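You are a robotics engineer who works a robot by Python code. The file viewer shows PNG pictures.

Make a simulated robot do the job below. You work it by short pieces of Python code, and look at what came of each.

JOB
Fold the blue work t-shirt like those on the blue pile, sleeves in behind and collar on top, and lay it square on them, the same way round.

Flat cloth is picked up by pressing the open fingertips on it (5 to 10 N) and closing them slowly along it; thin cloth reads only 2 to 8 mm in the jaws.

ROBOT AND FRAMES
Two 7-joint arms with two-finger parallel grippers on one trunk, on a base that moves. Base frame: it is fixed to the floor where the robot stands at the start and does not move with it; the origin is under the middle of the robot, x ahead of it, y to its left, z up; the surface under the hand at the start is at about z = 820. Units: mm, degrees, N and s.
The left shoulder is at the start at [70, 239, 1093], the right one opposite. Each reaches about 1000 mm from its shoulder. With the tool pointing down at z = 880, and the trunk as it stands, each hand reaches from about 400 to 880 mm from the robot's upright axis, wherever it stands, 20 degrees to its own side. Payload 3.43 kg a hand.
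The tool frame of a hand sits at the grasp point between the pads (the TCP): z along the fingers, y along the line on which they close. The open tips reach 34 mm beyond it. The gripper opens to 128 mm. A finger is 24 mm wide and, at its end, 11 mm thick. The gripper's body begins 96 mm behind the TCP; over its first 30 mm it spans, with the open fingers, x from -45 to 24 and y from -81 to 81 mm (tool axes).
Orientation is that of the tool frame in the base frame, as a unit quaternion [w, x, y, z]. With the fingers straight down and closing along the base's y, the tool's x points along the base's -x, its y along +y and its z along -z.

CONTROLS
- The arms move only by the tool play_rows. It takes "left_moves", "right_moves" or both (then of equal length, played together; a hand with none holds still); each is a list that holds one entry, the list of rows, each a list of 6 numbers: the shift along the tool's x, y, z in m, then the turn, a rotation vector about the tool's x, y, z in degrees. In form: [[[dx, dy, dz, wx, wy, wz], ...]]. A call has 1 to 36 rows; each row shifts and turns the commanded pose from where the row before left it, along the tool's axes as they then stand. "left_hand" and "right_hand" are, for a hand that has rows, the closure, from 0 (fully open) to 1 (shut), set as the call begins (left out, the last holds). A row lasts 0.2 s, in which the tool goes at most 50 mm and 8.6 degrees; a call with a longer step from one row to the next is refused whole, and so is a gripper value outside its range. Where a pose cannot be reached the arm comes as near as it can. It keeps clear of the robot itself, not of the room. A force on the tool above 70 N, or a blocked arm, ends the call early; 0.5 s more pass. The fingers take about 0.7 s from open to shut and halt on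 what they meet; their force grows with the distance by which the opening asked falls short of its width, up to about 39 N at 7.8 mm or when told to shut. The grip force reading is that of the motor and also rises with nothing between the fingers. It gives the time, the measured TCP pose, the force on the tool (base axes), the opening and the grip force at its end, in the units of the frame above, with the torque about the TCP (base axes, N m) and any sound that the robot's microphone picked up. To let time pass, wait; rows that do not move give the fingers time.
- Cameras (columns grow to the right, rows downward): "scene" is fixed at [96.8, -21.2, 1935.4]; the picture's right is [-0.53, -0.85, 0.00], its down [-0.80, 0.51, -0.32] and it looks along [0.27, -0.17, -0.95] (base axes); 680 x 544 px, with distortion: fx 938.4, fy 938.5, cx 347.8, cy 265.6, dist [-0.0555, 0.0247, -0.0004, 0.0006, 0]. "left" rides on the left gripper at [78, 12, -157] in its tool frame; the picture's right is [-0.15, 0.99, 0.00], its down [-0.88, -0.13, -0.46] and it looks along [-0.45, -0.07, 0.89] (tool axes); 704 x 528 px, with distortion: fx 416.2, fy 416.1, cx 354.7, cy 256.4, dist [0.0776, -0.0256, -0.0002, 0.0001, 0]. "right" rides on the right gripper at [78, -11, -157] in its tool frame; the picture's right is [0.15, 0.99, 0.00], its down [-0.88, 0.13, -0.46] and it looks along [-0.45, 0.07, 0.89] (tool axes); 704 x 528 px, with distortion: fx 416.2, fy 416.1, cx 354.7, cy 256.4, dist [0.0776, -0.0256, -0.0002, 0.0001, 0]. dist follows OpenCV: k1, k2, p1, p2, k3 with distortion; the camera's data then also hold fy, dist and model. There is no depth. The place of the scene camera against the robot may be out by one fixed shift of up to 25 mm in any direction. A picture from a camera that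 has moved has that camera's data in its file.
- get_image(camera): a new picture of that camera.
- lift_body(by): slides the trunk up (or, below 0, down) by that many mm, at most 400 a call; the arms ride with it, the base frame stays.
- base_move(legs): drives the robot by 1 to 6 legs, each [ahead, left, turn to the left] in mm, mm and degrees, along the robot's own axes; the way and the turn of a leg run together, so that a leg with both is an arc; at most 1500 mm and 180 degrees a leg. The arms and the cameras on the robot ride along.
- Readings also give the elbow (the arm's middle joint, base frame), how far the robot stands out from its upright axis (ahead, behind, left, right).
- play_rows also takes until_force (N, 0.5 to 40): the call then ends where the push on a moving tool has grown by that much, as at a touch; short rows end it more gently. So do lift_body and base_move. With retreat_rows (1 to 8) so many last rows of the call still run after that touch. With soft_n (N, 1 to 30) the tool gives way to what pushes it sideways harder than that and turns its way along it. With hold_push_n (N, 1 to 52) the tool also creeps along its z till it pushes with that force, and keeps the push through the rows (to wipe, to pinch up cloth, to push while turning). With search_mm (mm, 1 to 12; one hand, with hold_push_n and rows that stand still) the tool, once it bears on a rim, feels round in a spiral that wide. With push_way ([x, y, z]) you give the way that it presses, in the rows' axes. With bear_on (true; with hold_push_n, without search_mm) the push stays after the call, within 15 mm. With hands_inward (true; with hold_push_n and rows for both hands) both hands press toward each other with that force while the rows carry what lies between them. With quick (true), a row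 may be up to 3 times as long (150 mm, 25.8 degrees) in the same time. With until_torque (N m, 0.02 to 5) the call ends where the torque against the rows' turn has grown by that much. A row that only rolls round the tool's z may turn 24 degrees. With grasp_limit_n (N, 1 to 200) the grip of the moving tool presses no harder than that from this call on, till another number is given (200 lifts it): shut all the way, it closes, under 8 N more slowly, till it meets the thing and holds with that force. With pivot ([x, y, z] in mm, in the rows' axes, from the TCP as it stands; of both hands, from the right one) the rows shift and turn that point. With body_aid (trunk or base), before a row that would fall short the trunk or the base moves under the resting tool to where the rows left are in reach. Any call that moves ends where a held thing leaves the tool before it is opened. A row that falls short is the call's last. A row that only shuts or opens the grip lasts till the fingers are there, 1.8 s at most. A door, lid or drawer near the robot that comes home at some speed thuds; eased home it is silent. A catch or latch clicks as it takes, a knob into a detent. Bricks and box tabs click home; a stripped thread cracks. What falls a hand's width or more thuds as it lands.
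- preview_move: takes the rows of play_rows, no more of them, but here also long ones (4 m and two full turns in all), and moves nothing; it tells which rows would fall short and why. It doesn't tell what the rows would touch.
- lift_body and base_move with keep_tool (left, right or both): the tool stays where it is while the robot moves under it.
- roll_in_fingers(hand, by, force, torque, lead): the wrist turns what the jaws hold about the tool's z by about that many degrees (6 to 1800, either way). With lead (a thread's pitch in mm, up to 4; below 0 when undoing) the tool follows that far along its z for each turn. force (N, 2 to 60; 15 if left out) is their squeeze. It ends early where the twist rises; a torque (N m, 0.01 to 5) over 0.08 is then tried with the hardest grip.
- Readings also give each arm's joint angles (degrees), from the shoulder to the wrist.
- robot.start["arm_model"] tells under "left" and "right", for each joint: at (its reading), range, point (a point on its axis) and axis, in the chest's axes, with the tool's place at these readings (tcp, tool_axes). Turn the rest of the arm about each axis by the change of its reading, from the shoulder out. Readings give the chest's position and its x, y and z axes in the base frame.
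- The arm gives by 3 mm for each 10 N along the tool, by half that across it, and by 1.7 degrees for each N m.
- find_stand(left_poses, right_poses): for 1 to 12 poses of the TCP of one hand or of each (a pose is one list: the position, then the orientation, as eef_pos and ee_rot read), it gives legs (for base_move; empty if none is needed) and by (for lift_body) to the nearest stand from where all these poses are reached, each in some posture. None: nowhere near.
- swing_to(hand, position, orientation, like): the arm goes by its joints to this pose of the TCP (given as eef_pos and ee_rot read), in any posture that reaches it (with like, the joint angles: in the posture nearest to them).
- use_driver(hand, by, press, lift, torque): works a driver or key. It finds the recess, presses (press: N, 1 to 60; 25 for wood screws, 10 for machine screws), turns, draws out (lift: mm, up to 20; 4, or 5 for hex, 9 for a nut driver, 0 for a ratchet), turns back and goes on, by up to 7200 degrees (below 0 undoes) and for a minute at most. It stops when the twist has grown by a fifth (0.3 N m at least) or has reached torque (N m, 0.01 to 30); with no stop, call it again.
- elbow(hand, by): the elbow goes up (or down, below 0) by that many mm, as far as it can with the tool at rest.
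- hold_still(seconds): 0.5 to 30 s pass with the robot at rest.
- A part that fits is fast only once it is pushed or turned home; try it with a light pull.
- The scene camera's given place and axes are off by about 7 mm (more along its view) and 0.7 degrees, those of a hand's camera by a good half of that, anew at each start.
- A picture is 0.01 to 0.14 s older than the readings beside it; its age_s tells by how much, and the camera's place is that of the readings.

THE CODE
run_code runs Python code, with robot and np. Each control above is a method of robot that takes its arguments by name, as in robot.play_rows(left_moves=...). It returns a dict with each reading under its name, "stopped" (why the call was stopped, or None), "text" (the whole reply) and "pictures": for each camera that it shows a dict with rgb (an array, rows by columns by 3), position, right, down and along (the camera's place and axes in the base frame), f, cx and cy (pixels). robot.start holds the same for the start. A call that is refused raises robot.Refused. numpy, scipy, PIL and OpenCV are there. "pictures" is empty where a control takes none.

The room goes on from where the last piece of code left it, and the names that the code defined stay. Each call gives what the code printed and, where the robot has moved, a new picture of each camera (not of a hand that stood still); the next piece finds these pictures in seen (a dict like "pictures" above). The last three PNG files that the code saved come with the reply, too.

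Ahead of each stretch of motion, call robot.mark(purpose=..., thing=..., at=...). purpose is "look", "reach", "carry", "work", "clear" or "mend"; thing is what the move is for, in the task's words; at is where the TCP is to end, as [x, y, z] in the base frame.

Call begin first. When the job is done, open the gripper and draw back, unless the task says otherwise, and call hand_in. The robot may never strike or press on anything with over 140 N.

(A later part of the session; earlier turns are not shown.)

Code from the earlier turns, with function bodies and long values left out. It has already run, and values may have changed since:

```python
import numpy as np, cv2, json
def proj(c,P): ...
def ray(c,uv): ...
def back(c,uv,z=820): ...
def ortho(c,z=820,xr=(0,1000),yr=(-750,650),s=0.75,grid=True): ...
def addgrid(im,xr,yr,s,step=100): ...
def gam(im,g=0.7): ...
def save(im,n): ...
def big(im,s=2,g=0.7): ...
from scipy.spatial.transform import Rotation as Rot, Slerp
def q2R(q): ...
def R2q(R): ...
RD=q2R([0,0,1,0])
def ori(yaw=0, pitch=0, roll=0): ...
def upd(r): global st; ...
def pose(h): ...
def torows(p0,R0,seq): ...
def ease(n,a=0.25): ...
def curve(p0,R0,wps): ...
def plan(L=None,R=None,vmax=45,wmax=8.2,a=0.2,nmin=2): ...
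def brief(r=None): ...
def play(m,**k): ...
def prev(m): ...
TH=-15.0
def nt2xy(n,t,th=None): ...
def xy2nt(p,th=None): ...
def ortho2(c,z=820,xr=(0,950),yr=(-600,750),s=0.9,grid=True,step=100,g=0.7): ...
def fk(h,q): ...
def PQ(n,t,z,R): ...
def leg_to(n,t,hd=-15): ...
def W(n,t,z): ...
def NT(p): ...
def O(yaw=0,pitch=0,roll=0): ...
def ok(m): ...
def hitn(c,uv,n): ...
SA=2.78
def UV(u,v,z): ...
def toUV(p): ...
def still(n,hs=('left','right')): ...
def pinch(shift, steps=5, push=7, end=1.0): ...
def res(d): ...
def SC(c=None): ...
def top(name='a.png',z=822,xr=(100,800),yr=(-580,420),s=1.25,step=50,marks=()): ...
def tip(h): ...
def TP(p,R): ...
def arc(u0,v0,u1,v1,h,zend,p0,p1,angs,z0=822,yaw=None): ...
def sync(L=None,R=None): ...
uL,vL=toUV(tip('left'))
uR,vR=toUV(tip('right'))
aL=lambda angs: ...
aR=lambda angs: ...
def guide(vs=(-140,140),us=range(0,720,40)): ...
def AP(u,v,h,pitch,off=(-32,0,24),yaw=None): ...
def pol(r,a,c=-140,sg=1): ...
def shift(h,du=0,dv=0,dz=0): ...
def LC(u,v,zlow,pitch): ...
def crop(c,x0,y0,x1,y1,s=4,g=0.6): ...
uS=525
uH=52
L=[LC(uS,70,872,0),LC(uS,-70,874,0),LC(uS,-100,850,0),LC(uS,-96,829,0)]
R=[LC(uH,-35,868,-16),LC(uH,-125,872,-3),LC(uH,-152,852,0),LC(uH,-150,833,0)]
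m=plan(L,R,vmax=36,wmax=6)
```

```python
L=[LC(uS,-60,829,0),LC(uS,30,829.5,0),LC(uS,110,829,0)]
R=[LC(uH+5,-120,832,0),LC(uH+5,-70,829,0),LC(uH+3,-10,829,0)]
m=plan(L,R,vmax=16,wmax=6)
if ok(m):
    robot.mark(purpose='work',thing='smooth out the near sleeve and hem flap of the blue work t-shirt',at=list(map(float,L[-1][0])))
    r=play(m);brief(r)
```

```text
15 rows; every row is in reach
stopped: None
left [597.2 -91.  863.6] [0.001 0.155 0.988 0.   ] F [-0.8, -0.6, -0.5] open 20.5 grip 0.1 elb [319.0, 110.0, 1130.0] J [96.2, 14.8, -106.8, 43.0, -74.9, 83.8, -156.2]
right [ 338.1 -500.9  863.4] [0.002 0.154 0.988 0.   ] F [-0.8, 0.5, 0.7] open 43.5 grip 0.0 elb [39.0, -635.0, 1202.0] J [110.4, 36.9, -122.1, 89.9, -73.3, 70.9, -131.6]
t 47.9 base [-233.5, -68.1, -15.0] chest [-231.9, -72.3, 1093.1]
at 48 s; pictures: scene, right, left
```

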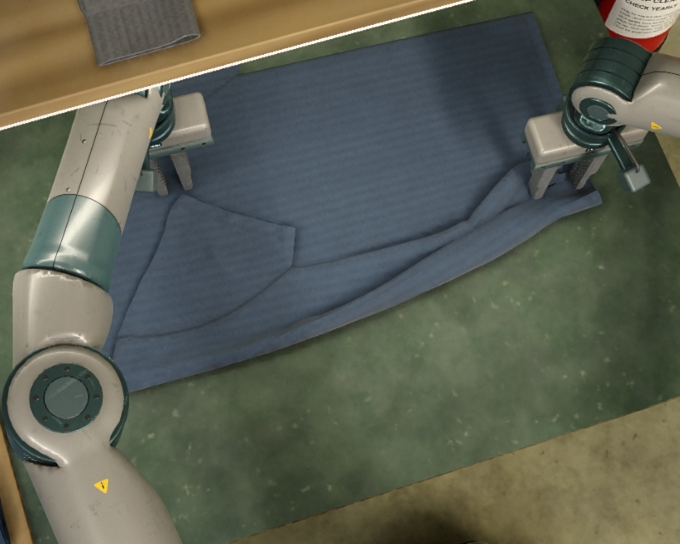

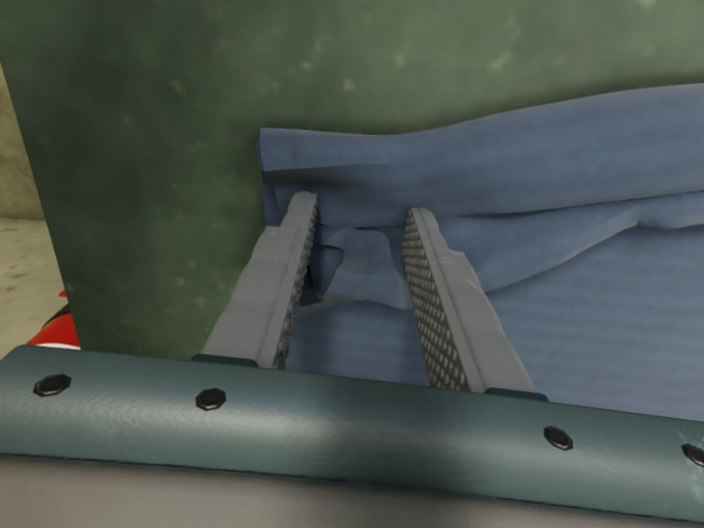

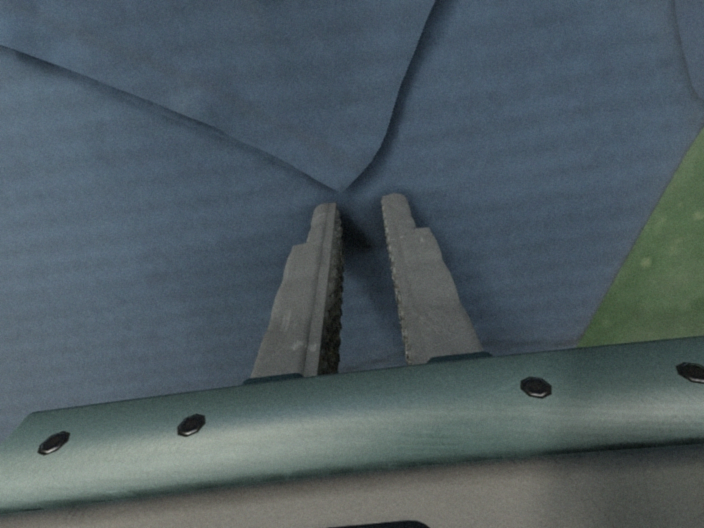

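```python
top(marks=guide())
save(crop(seen['scene'],380,130,640,320,5),'b.png');save(big(seen['right']['rgb'],2,0.6),'c.png')
```

```text
at 48 s; pictures: a.png, b.png, c.png
```

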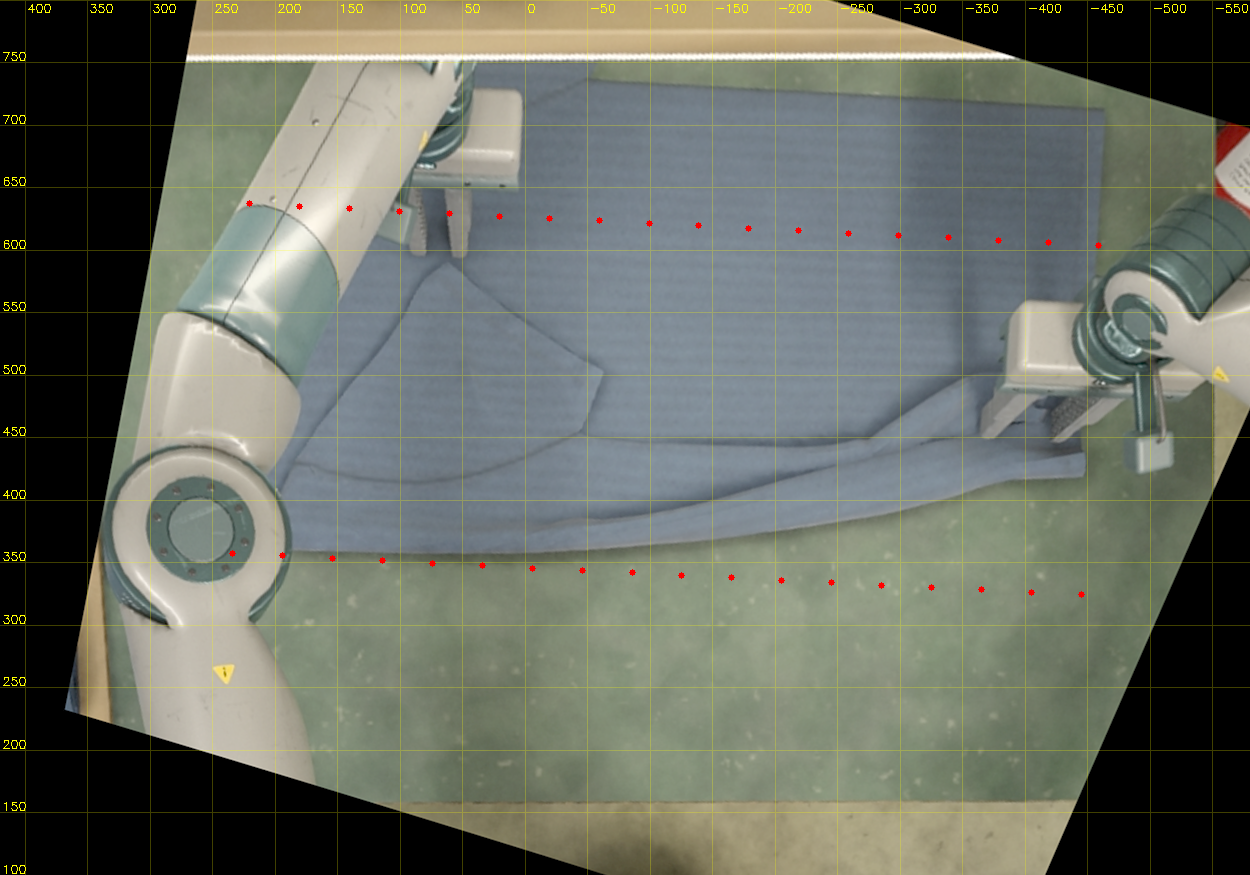

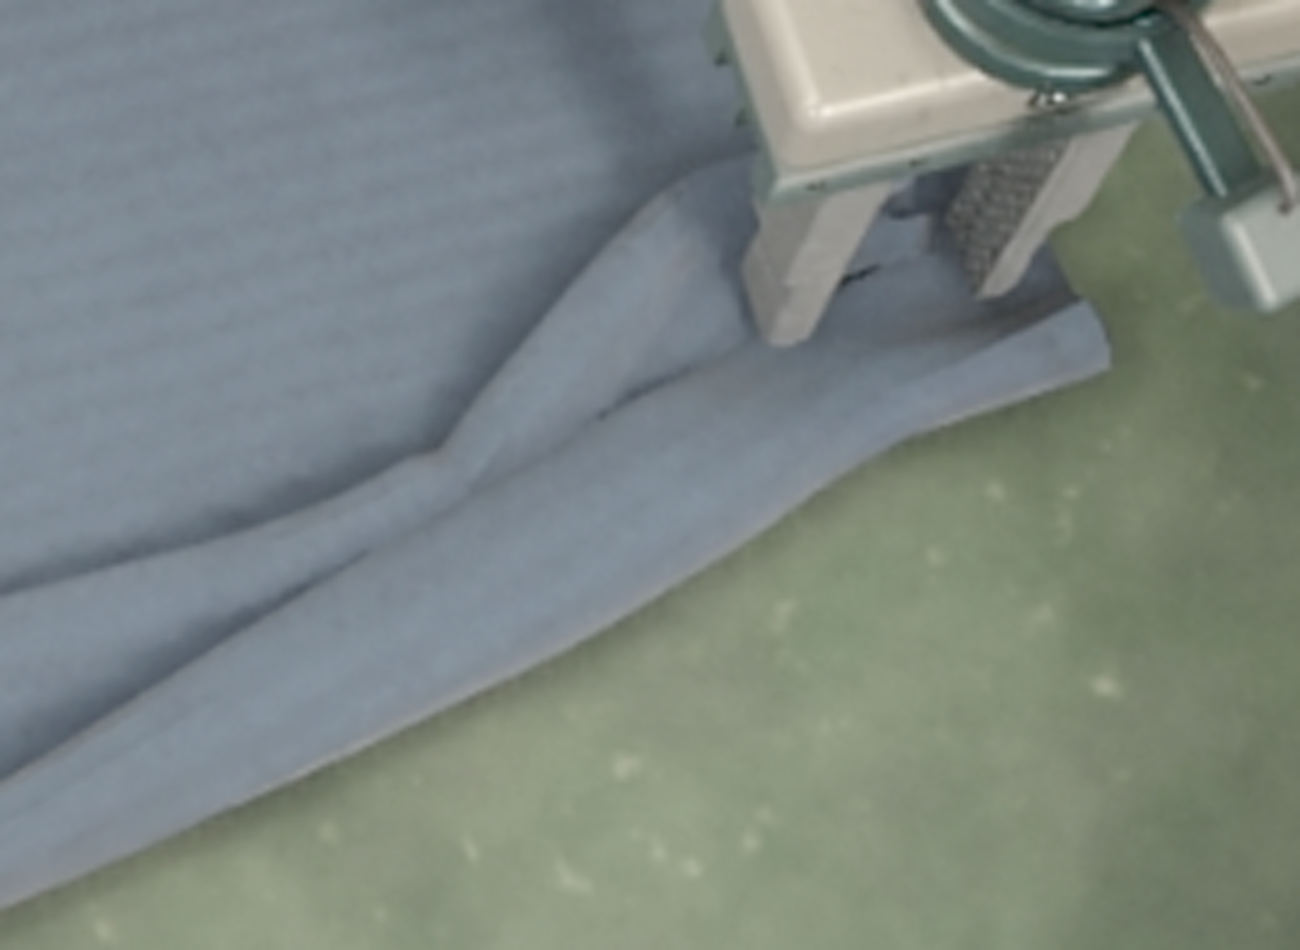

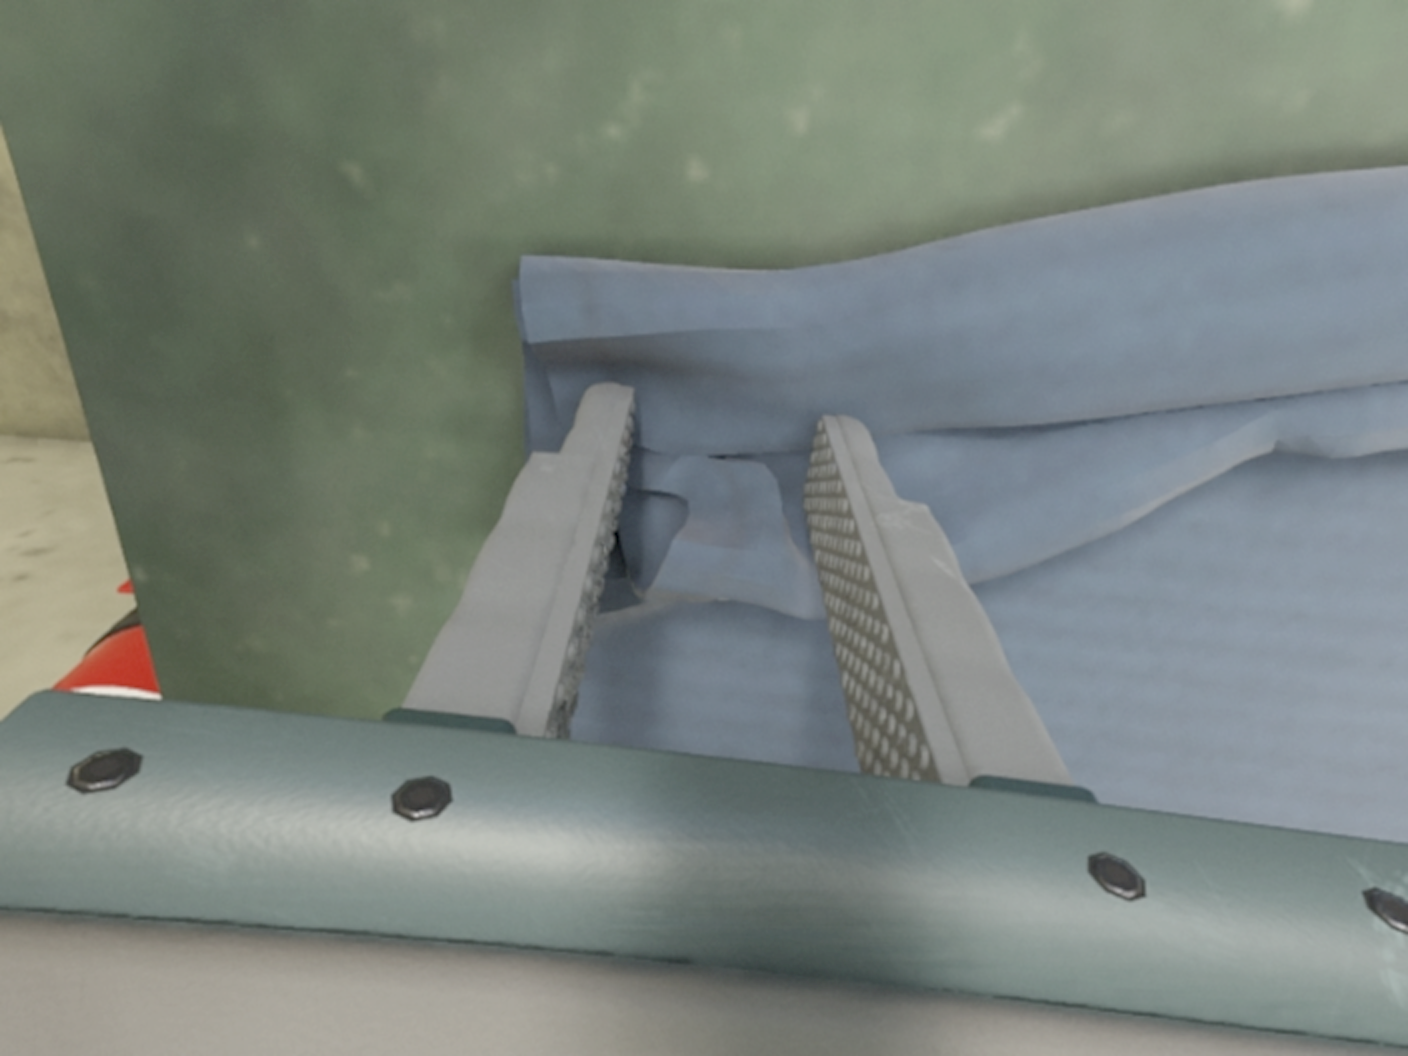

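```python
R=[LC(uH+3,-40,828,0),LC(uH+3,-85,827.5,0)]
m=plan(None,R,vmax=12,wmax=6)
robot.mark(purpose='mend',thing='roll the hem end of the near fold of the blue work t-shirt back out',at=list(map(float,R[-1][0])))
r=play(m);brief(r)
```

```text
stopped: None
left [597.3 -91.1 863.5] [0.002 0.155 0.988 0.001] F [-0.5, -0.4, -0.3] open 20.5 grip 0.0 elb [319.0, 110.0, 1129.0] J [96.2, 14.7, -106.8, 43.0, -75.0, 83.7, -156.2]
right [ 267.9 -478.6  861.7] [ 0.004  0.154  0.988 -0.001] F [0.7, -0.5, 1.0] open 43.5 grip 0.1 elb [1.0, -660.0, 1214.0] J [114.2, 42.4, -124.2, 106.2, -77.5, 68.8, -121.0]
t 49.9 base [-233.5, -68.1, -15.0] chest [-232.1, -72.4, 1093.2]
at 50 s; pictures: scene, right
```

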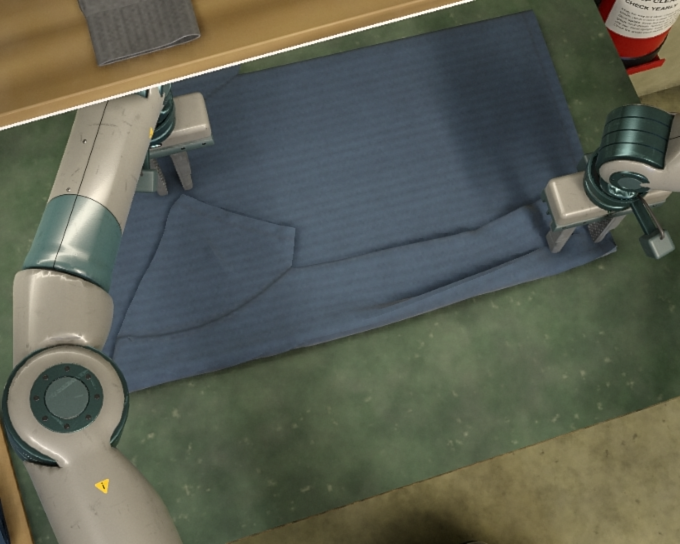

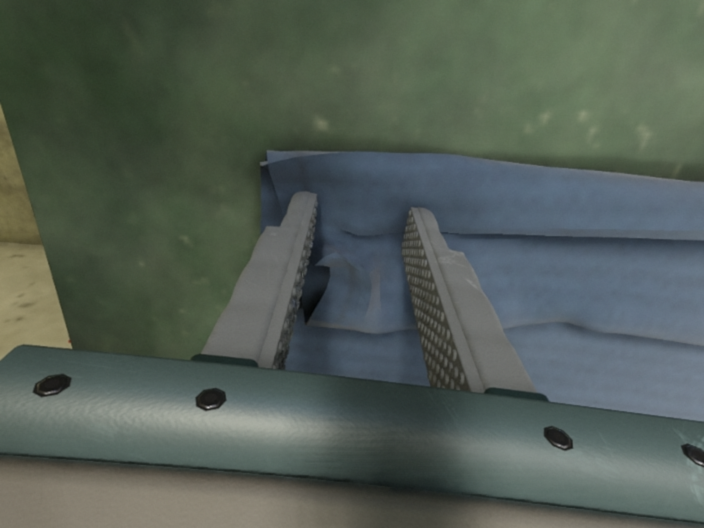

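```python
top(marks=guide())
save(crop(seen['scene'],380,150,640,340,5),'b.png');save(big(seen['right']['rgb'],2,0.6),'c.png')
```

```text
at 50 s; pictures: a.png, b.png, c.png
```

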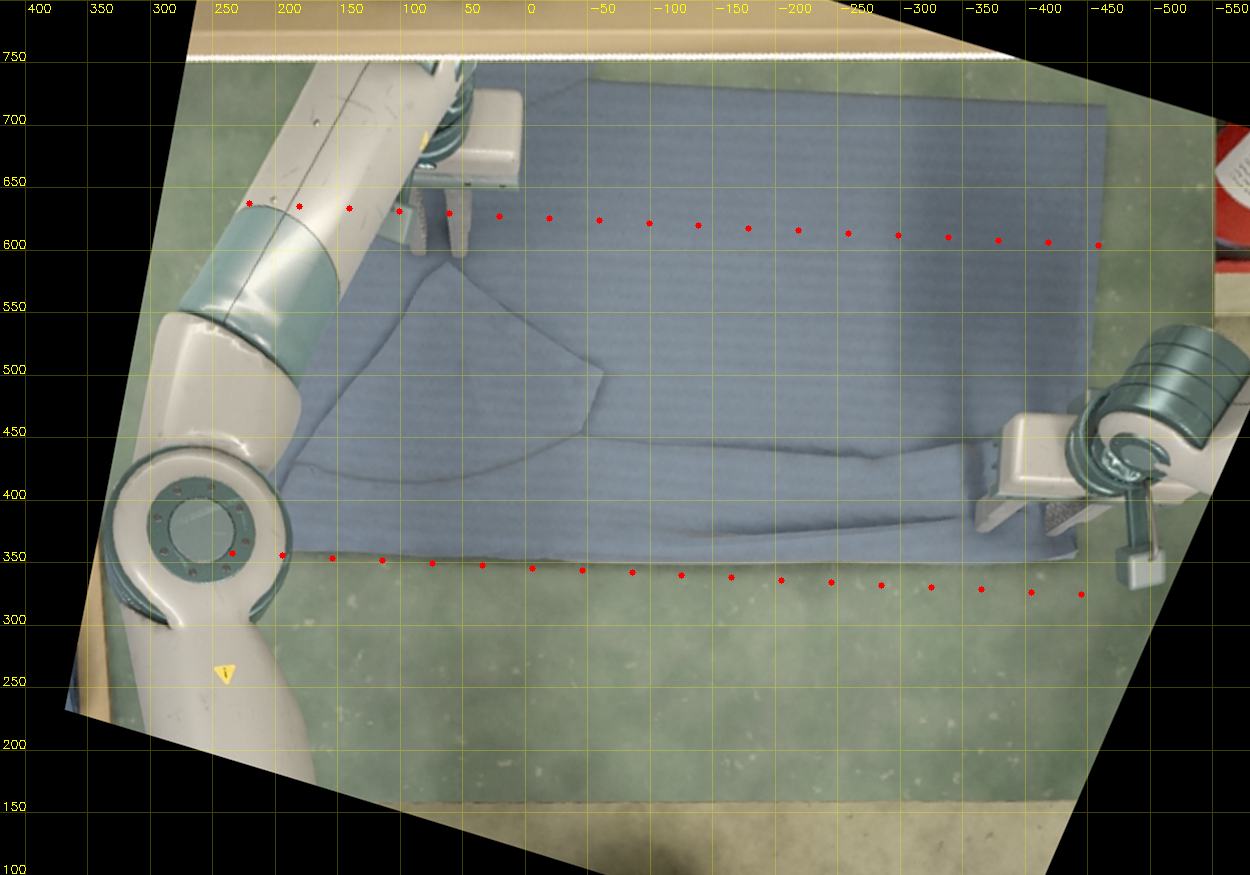

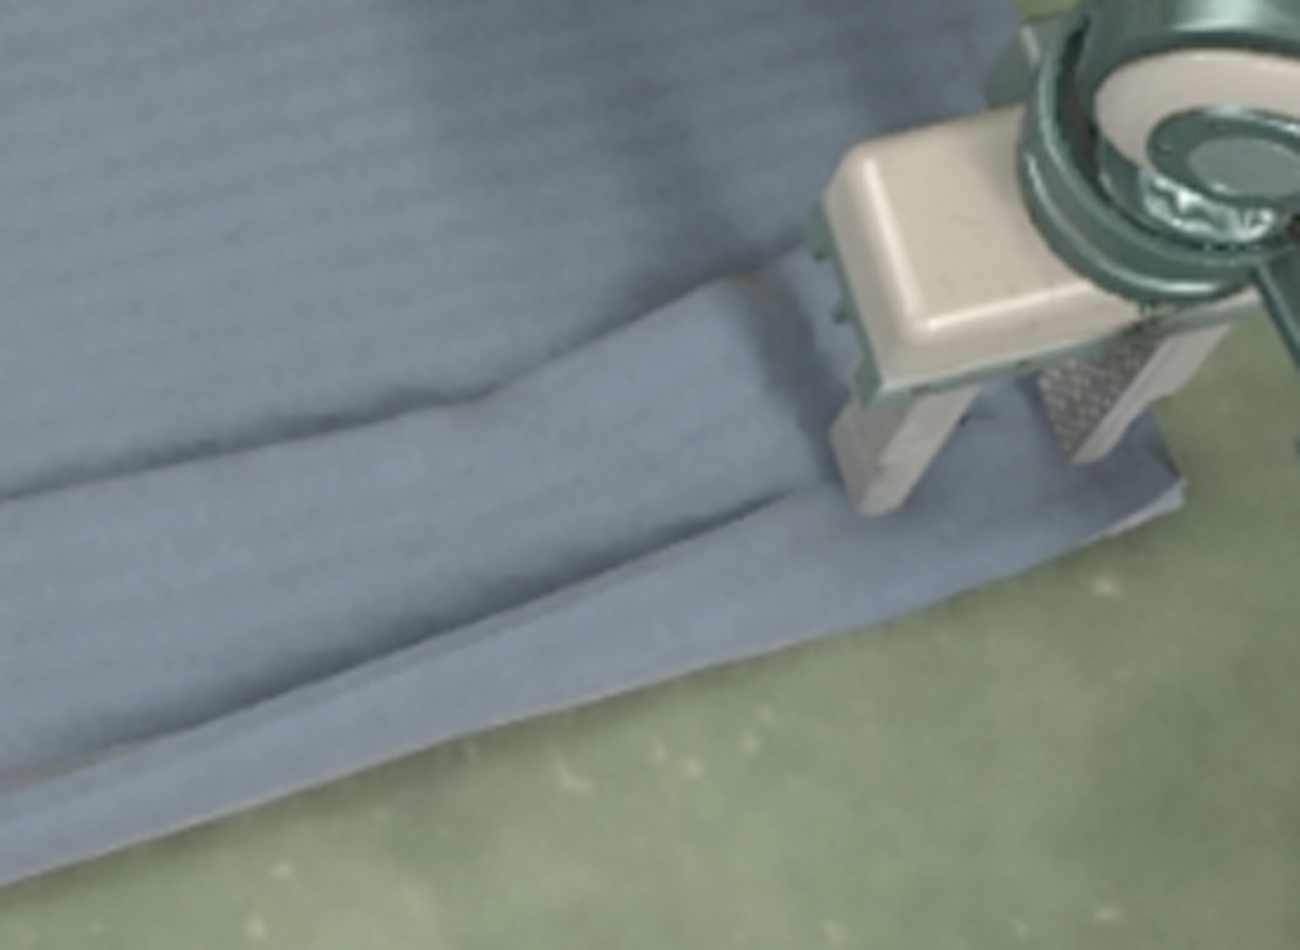

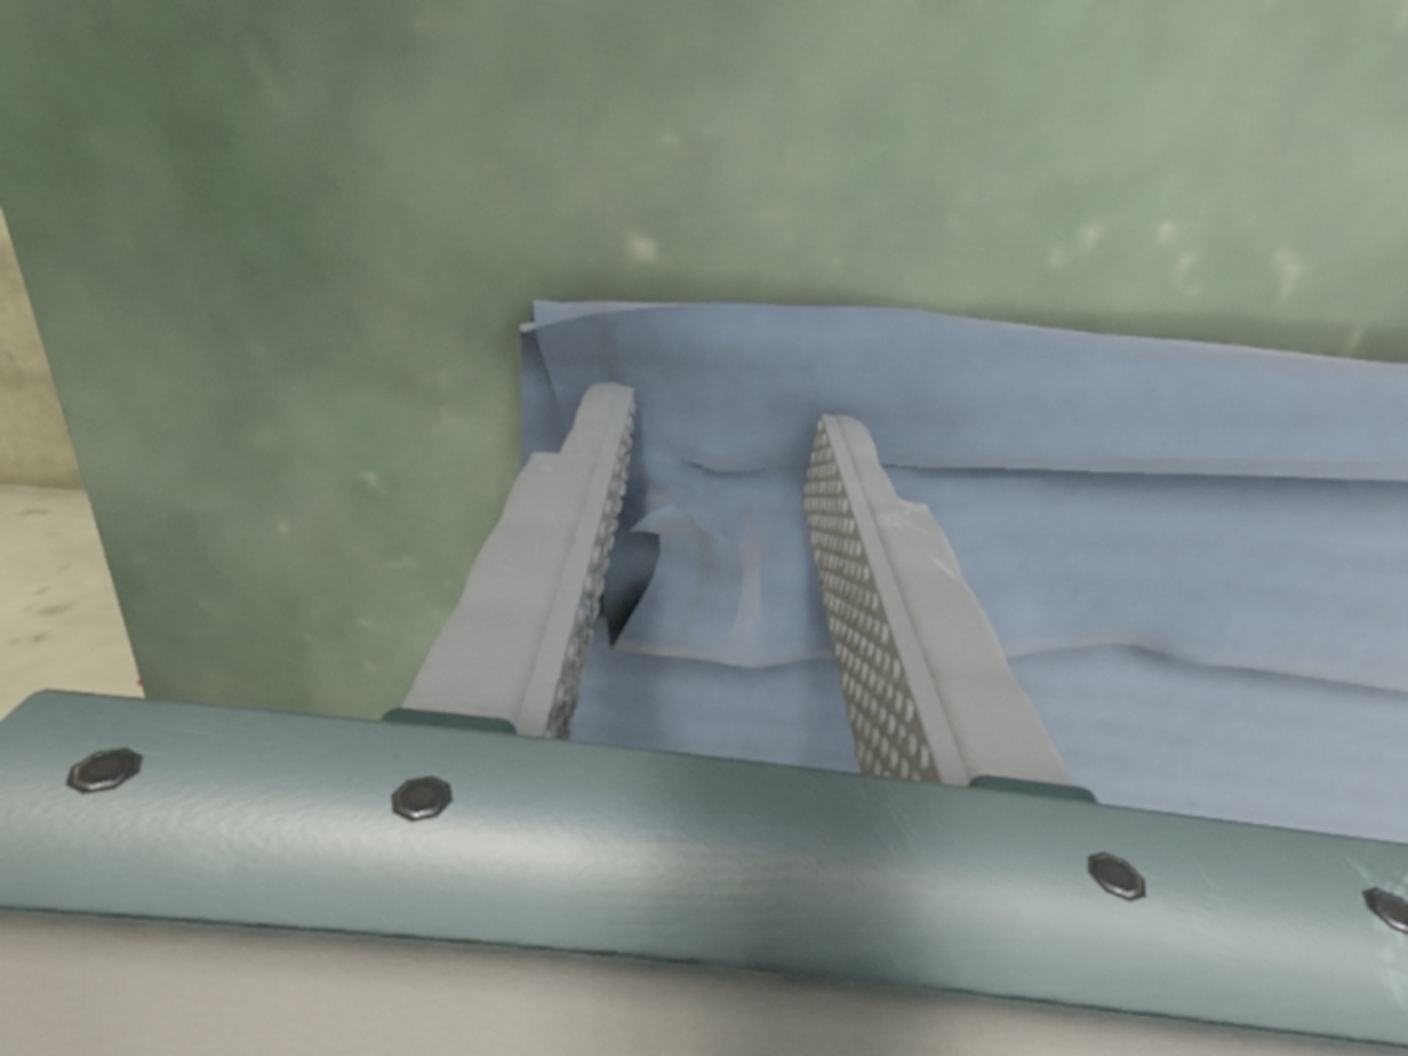

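```python
R=[LC(uH+2,-113,827.5,0)]
m=plan(None,R,vmax=9,wmax=6)
robot.mark(purpose='mend',thing='roll the hem end of the near fold of the blue work t-shirt back out',at=list(map(float,R[-1][0])))
r=play(m);brief(r)
```

```text
stopped: None
left [597.4 -91.1 863.4] [0.002 0.155 0.988 0.001] F [-0.9, -0.7, -0.4] open 20.5 grip 0.1 elb [319.0, 110.0, 1129.0] J [96.1, 14.7, -106.8, 42.9, -75.0, 83.7, -156.2]
right [ 239.5 -471.   862.2] [-0.001  0.155  0.988  0.002] F [2.0, -0.1, 1.6] open 43.5 grip 0.0 elb [-14.0, -670.0, 1215.0] J [115.2, 44.6, -124.2, 111.6, -78.7, 69.0, -117.6]
t 51.4 base [-233.5, -68.1, -15.0] chest [-232.1, -72.3, 1093.2]
at 52 s; pictures: scene, right
```

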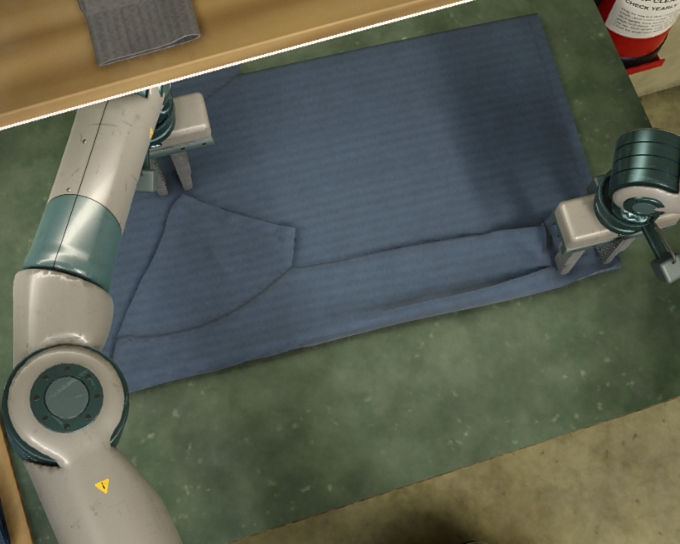

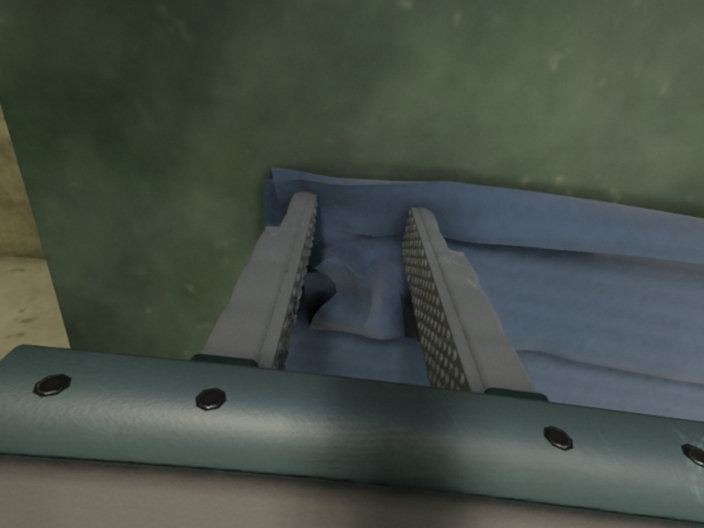

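```python
top(marks=guide())
save(big(seen['right']['rgb'],2,0.6),'c.png')
```

```text
at 52 s; pictures: a.png, c.png
```

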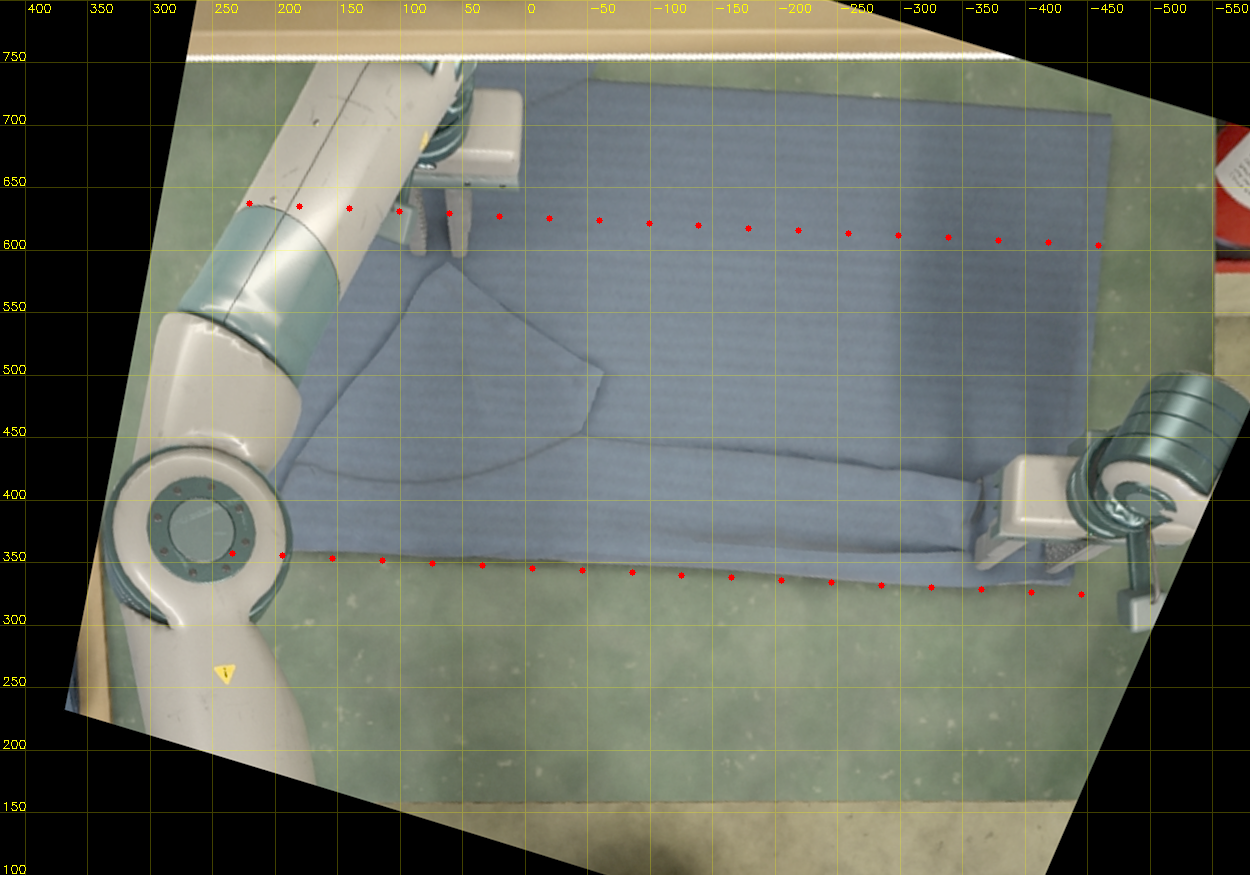

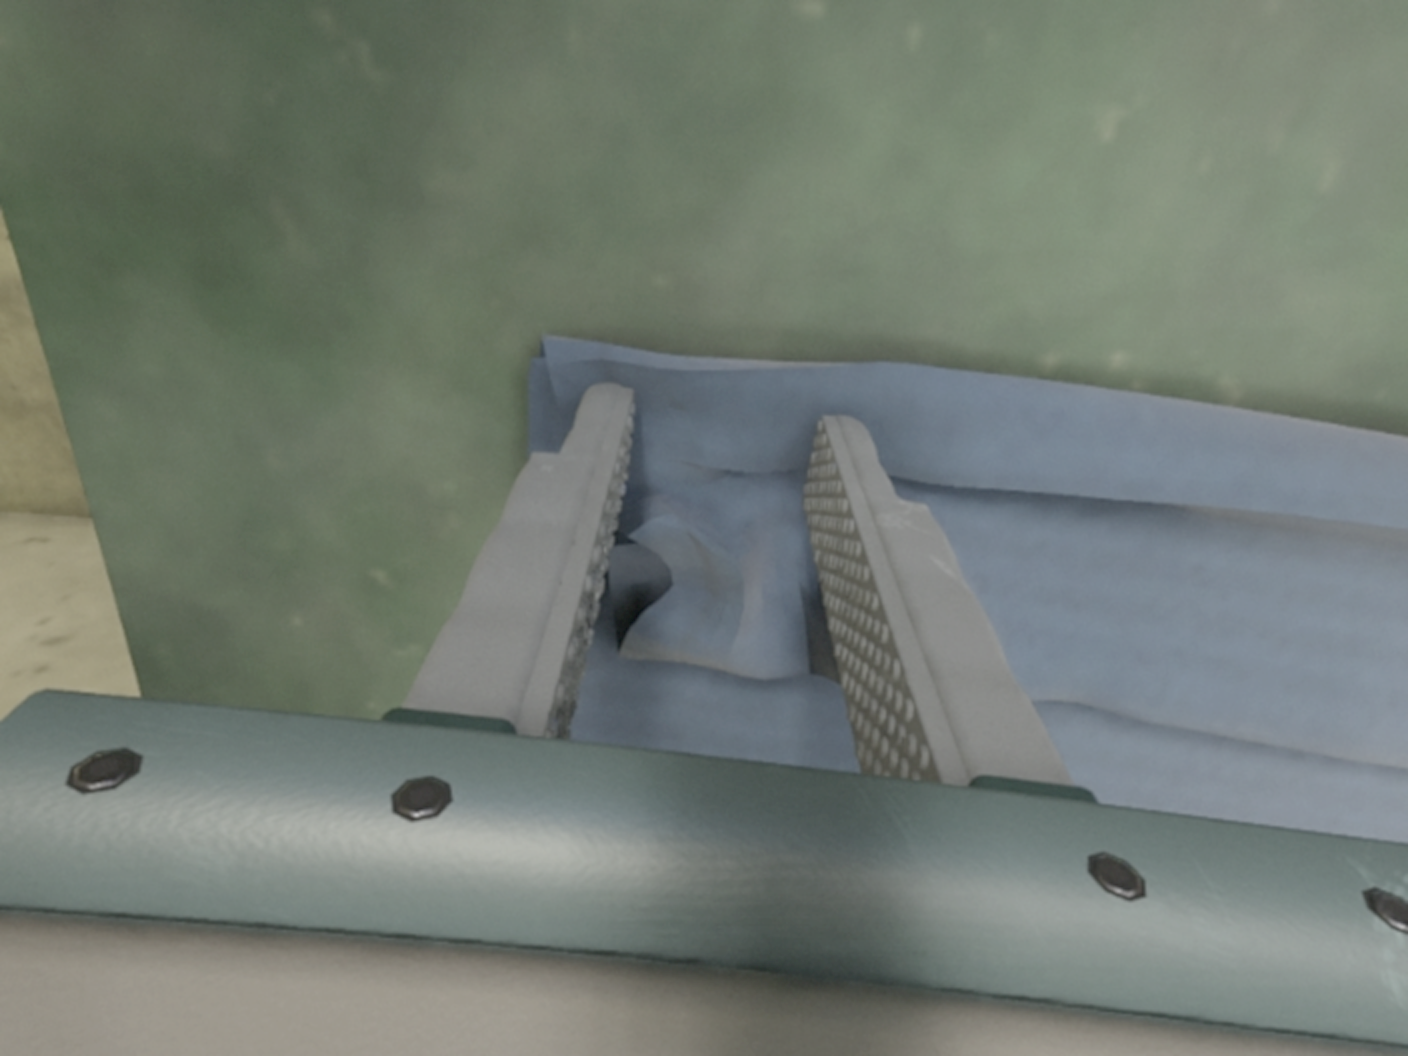

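```python
def O2(psi=0,pitch=0,roll=0,yaw=None):
    return Rot.from_euler('z',TH+(-SA if yaw is None else yaw),degrees=True)*Rot.from_euler('y',-pitch,degrees=True)*Rot.from_euler('x',roll,degrees=True)*Rot.from_euler('z',psi,degrees=True)*RD
L=[TP(UV(uS,112,850),O2(0,1)),TP(UV(uS,125,872),O2(0,6))]
R=[TP(UV(uH+2,-113,858),O2(0)),TP(UV(40,-40,885),O2(-45)),TP(UV(28,30,880),O2(-90))]
m=plan(L,R)
if ok(m):
    robot.mark(purpose='reach',thing='far sleeve and far hem corner of the blue work t-shirt',at=list(map(float,W(818,55,856))))
    r=play(m,left_hand=0.66,right_hand=0.69);brief(r)
    lg=leg_to(-30,-150);print(lg)
    r=upd(robot.base_move(legs=[lg]));brief(r)
```

```text
14 rows; every row is in reach
stopped: None
left [606.7 -93.9 906.2] [ 0.051  0.155  0.987 -0.01 ] F [-0.2, -0.7, -0.2] open 43.5 grip 0.2 elb [317.0, 131.0, 1157.0] J [100.0, 17.5, -106.1, 49.1, -77.0, 80.9, -152.7]
right [ 368.6 -538.7  912.6] [-0.003  0.806  0.591 -0.001] F [0.0, 0.0, 0.0] open 38.6 grip 0.0 elb [45.0, -621.0, 1227.0] J [114.0, 34.3, -124.8, 78.3, -65.6, 75.0, -52.9]
t 55.0 base [-233.5, -68.1, -15.0] chest [-231.8, -72.3, 1093.2]
[177.91810346701578, -23.78620419827587, 0.0]
stopped: None
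left [ 772.8 -161.6  906.5] [ 0.051  0.154  0.987 -0.01 ] F [0.2, -0.7, -0.3] open 43.5 grip 0.1 elb [483.0, 62.0, 1157.0] J [99.9, 17.4, -106.1, 48.9, -76.9, 80.9, -152.9]
right [ 535.2 -606.6  912.8] [-0.003  0.805  0.593 -0.001] F [0.3, 0.2, -0.1] open 38.6 grip 0.0 elb [212.0, -689.0, 1227.0] J [114.0, 34.3, -124.8, 78.4, -65.6, 75.0, -52.9]
t 57.4 base [-69.7, -136.9, -15.0] chest [-66.2, -141.7, 1093.3]
at 57 s; pictures: scene, right, left
```

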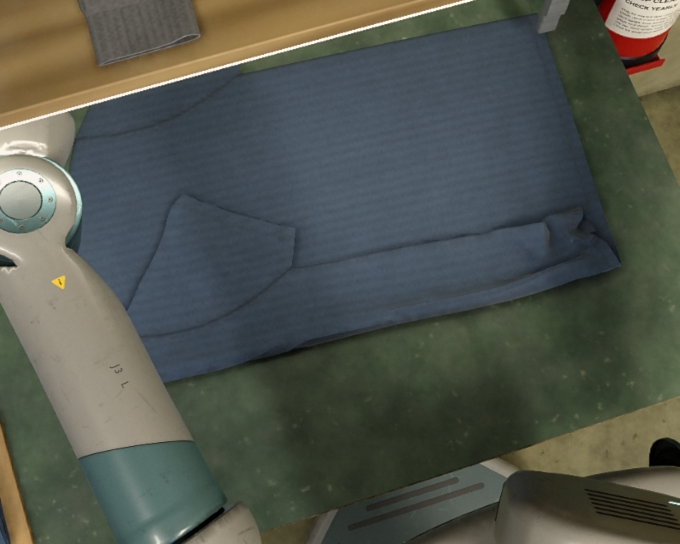

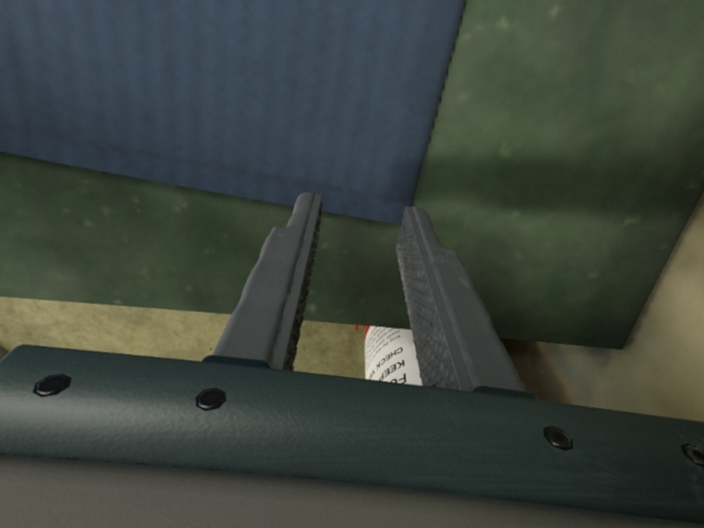

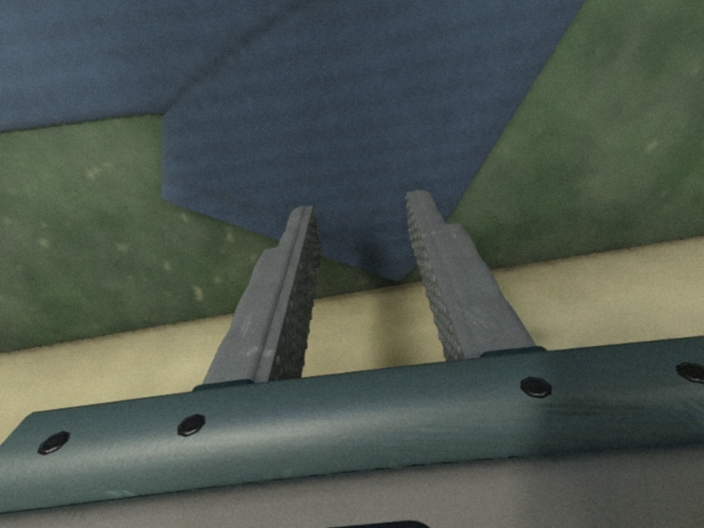

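```python
top(marks=guide())
save(ortho2(seen['left'],822,(620,920),(-150,220),3,step=50),'b.png')
save(ortho2(seen['right'],822,(520,800),(-600,-250),3,step=50),'c.png')
print(NT(tip('left')),NT(tip('right')))
```

```text
[791.80764466  43.61657096 872.68356043] [ 673.7612798  -447.3364331   878.80068021]
at 57 s; pictures: a.png, b.png, c.png
```

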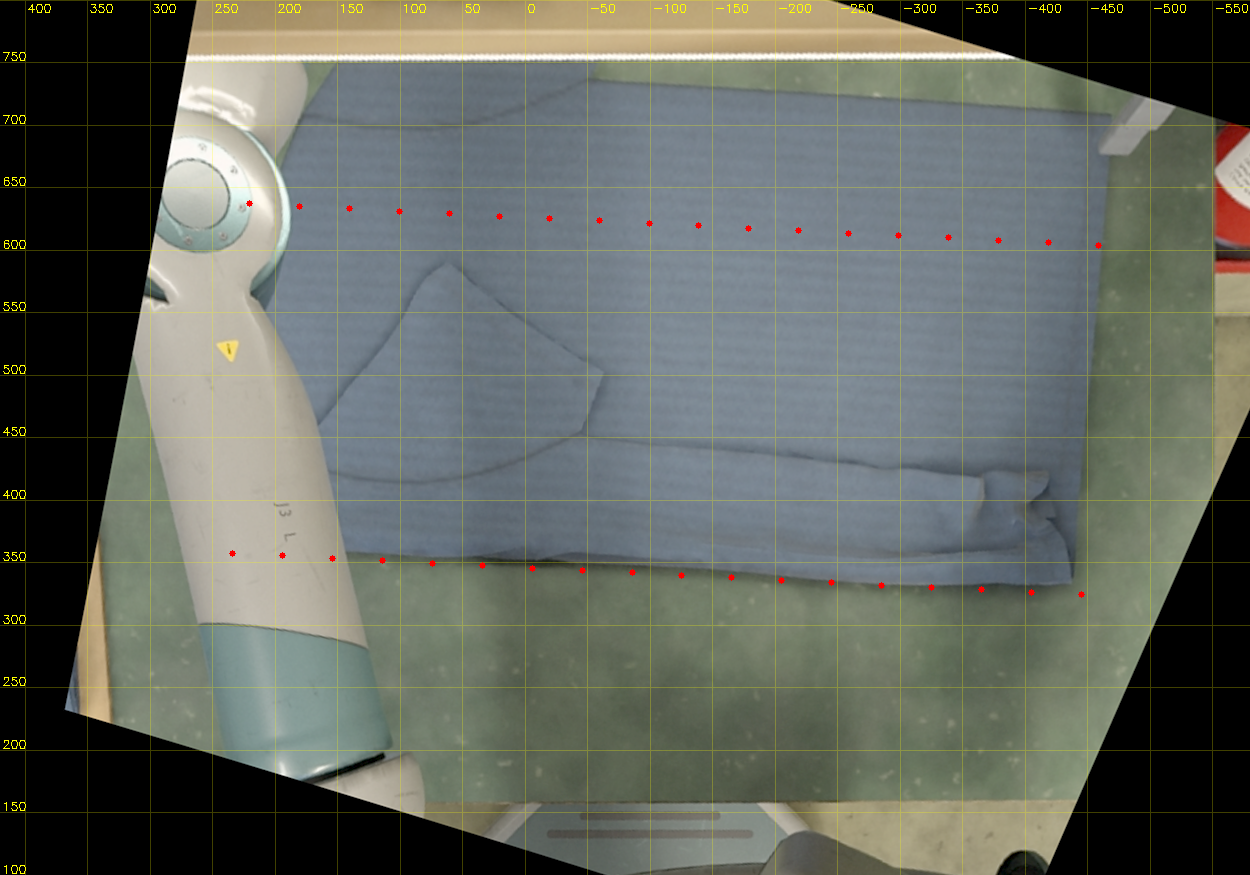

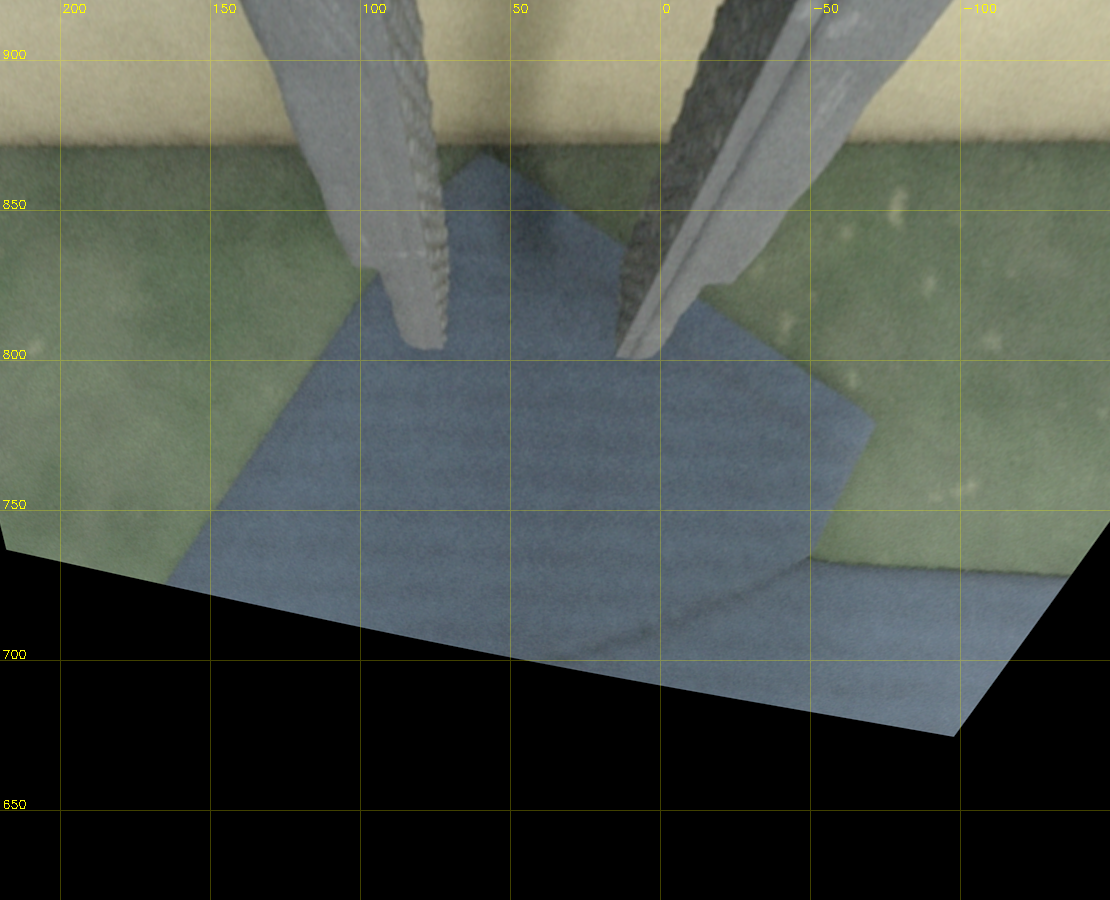

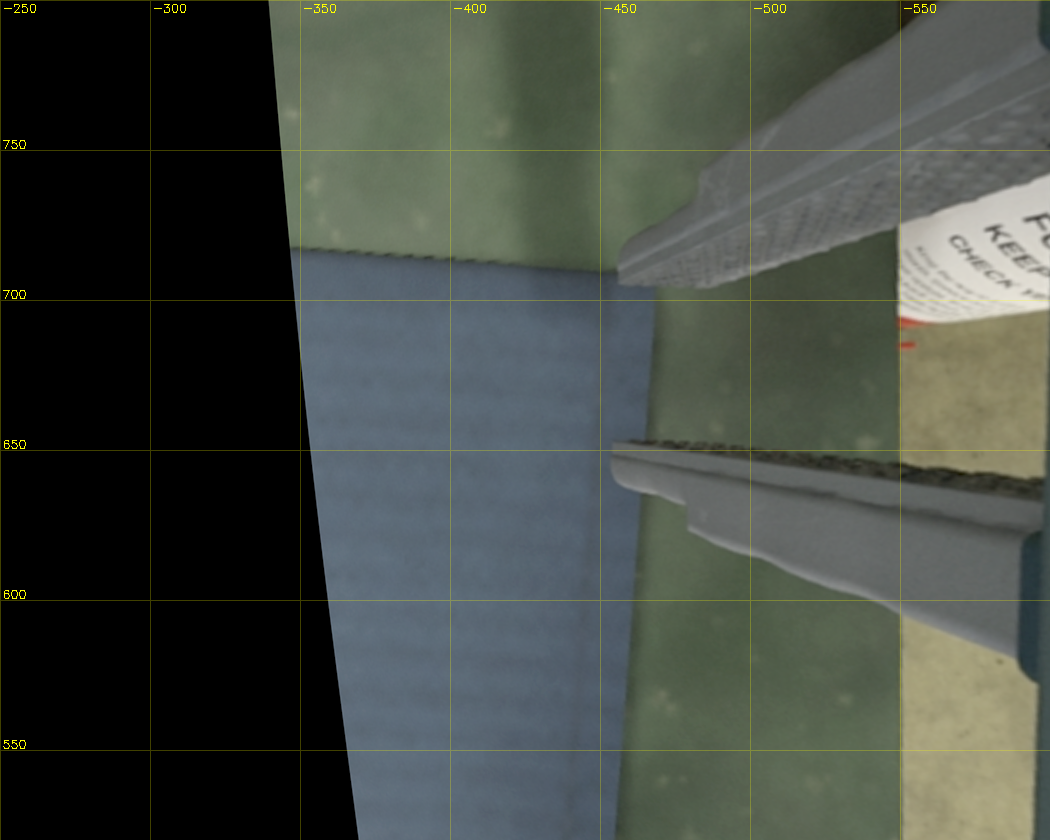

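```python
H=np.array([459.,-453.]);SA=3.15
eu=np.array([np.sin(np.radians(SA)),np.cos(np.radians(SA))]);ev=np.array([eu[1],-eu[0]])
L=[TP(W(812,53,850),O2(0,7)),TP(W(814,54,828),O2(0,7))]
R=[TP(W(678,-442,850),O2(-90)),TP(W(678.5,-441,827),O2(-90))]
m=plan(L,R,vmax=20)
if ok(m):
    r=play(m);brief(r)
    r=play(still(5),hold_push_n=7);brief(r)
```

```text
3 rows; every row is in reach
stopped: None
left [ 795.8 -156.8  861.5] [ 0.06   0.159  0.985 -0.009] F [0.3, -0.3, -0.3] open 43.5 grip 0.1 elb [485.0, 45.0, 1125.0] J [95.5, 15.2, -106.1, 41.8, -78.3, 77.6, -157.9]
right [ 541.8 -601.8  860.6] [0.    0.81  0.587 0.   ] F [-0.1, 0.0, 0.3] open 38.6 grip 0.0 elb [225.0, -688.0, 1200.0] J [109.5, 33.5, -125.2, 78.3, -68.3, 70.5, -50.7]
t 59.2 base [-69.7, -136.9, -15.0] chest [-65.9, -141.8, 1093.2]
stopped: None
left [ 796.4 -156.6  856.7] [ 0.06   0.159  0.985 -0.009] F [-1.7, -0.1, 7.9] open 43.5 grip 0.1 elb [485.0, 41.0, 1120.0] J [94.8, 14.7, -106.0, 40.3, -78.3, 77.5, -158.7]
right [ 541.1 -601.4  856.2] [0.    0.81  0.587 0.001] F [0.1, -0.1, 7.2] open 38.6 grip 0.1 elb [227.0, -687.0, 1197.0] J [108.9, 33.4, -125.2, 78.0, -68.5, 70.2, -50.7]
t 60.3 base [-69.7, -136.9, -15.0] chest [-67.7, -141.3, 1093.5]
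at 60 s; pictures: scene, right, left
```

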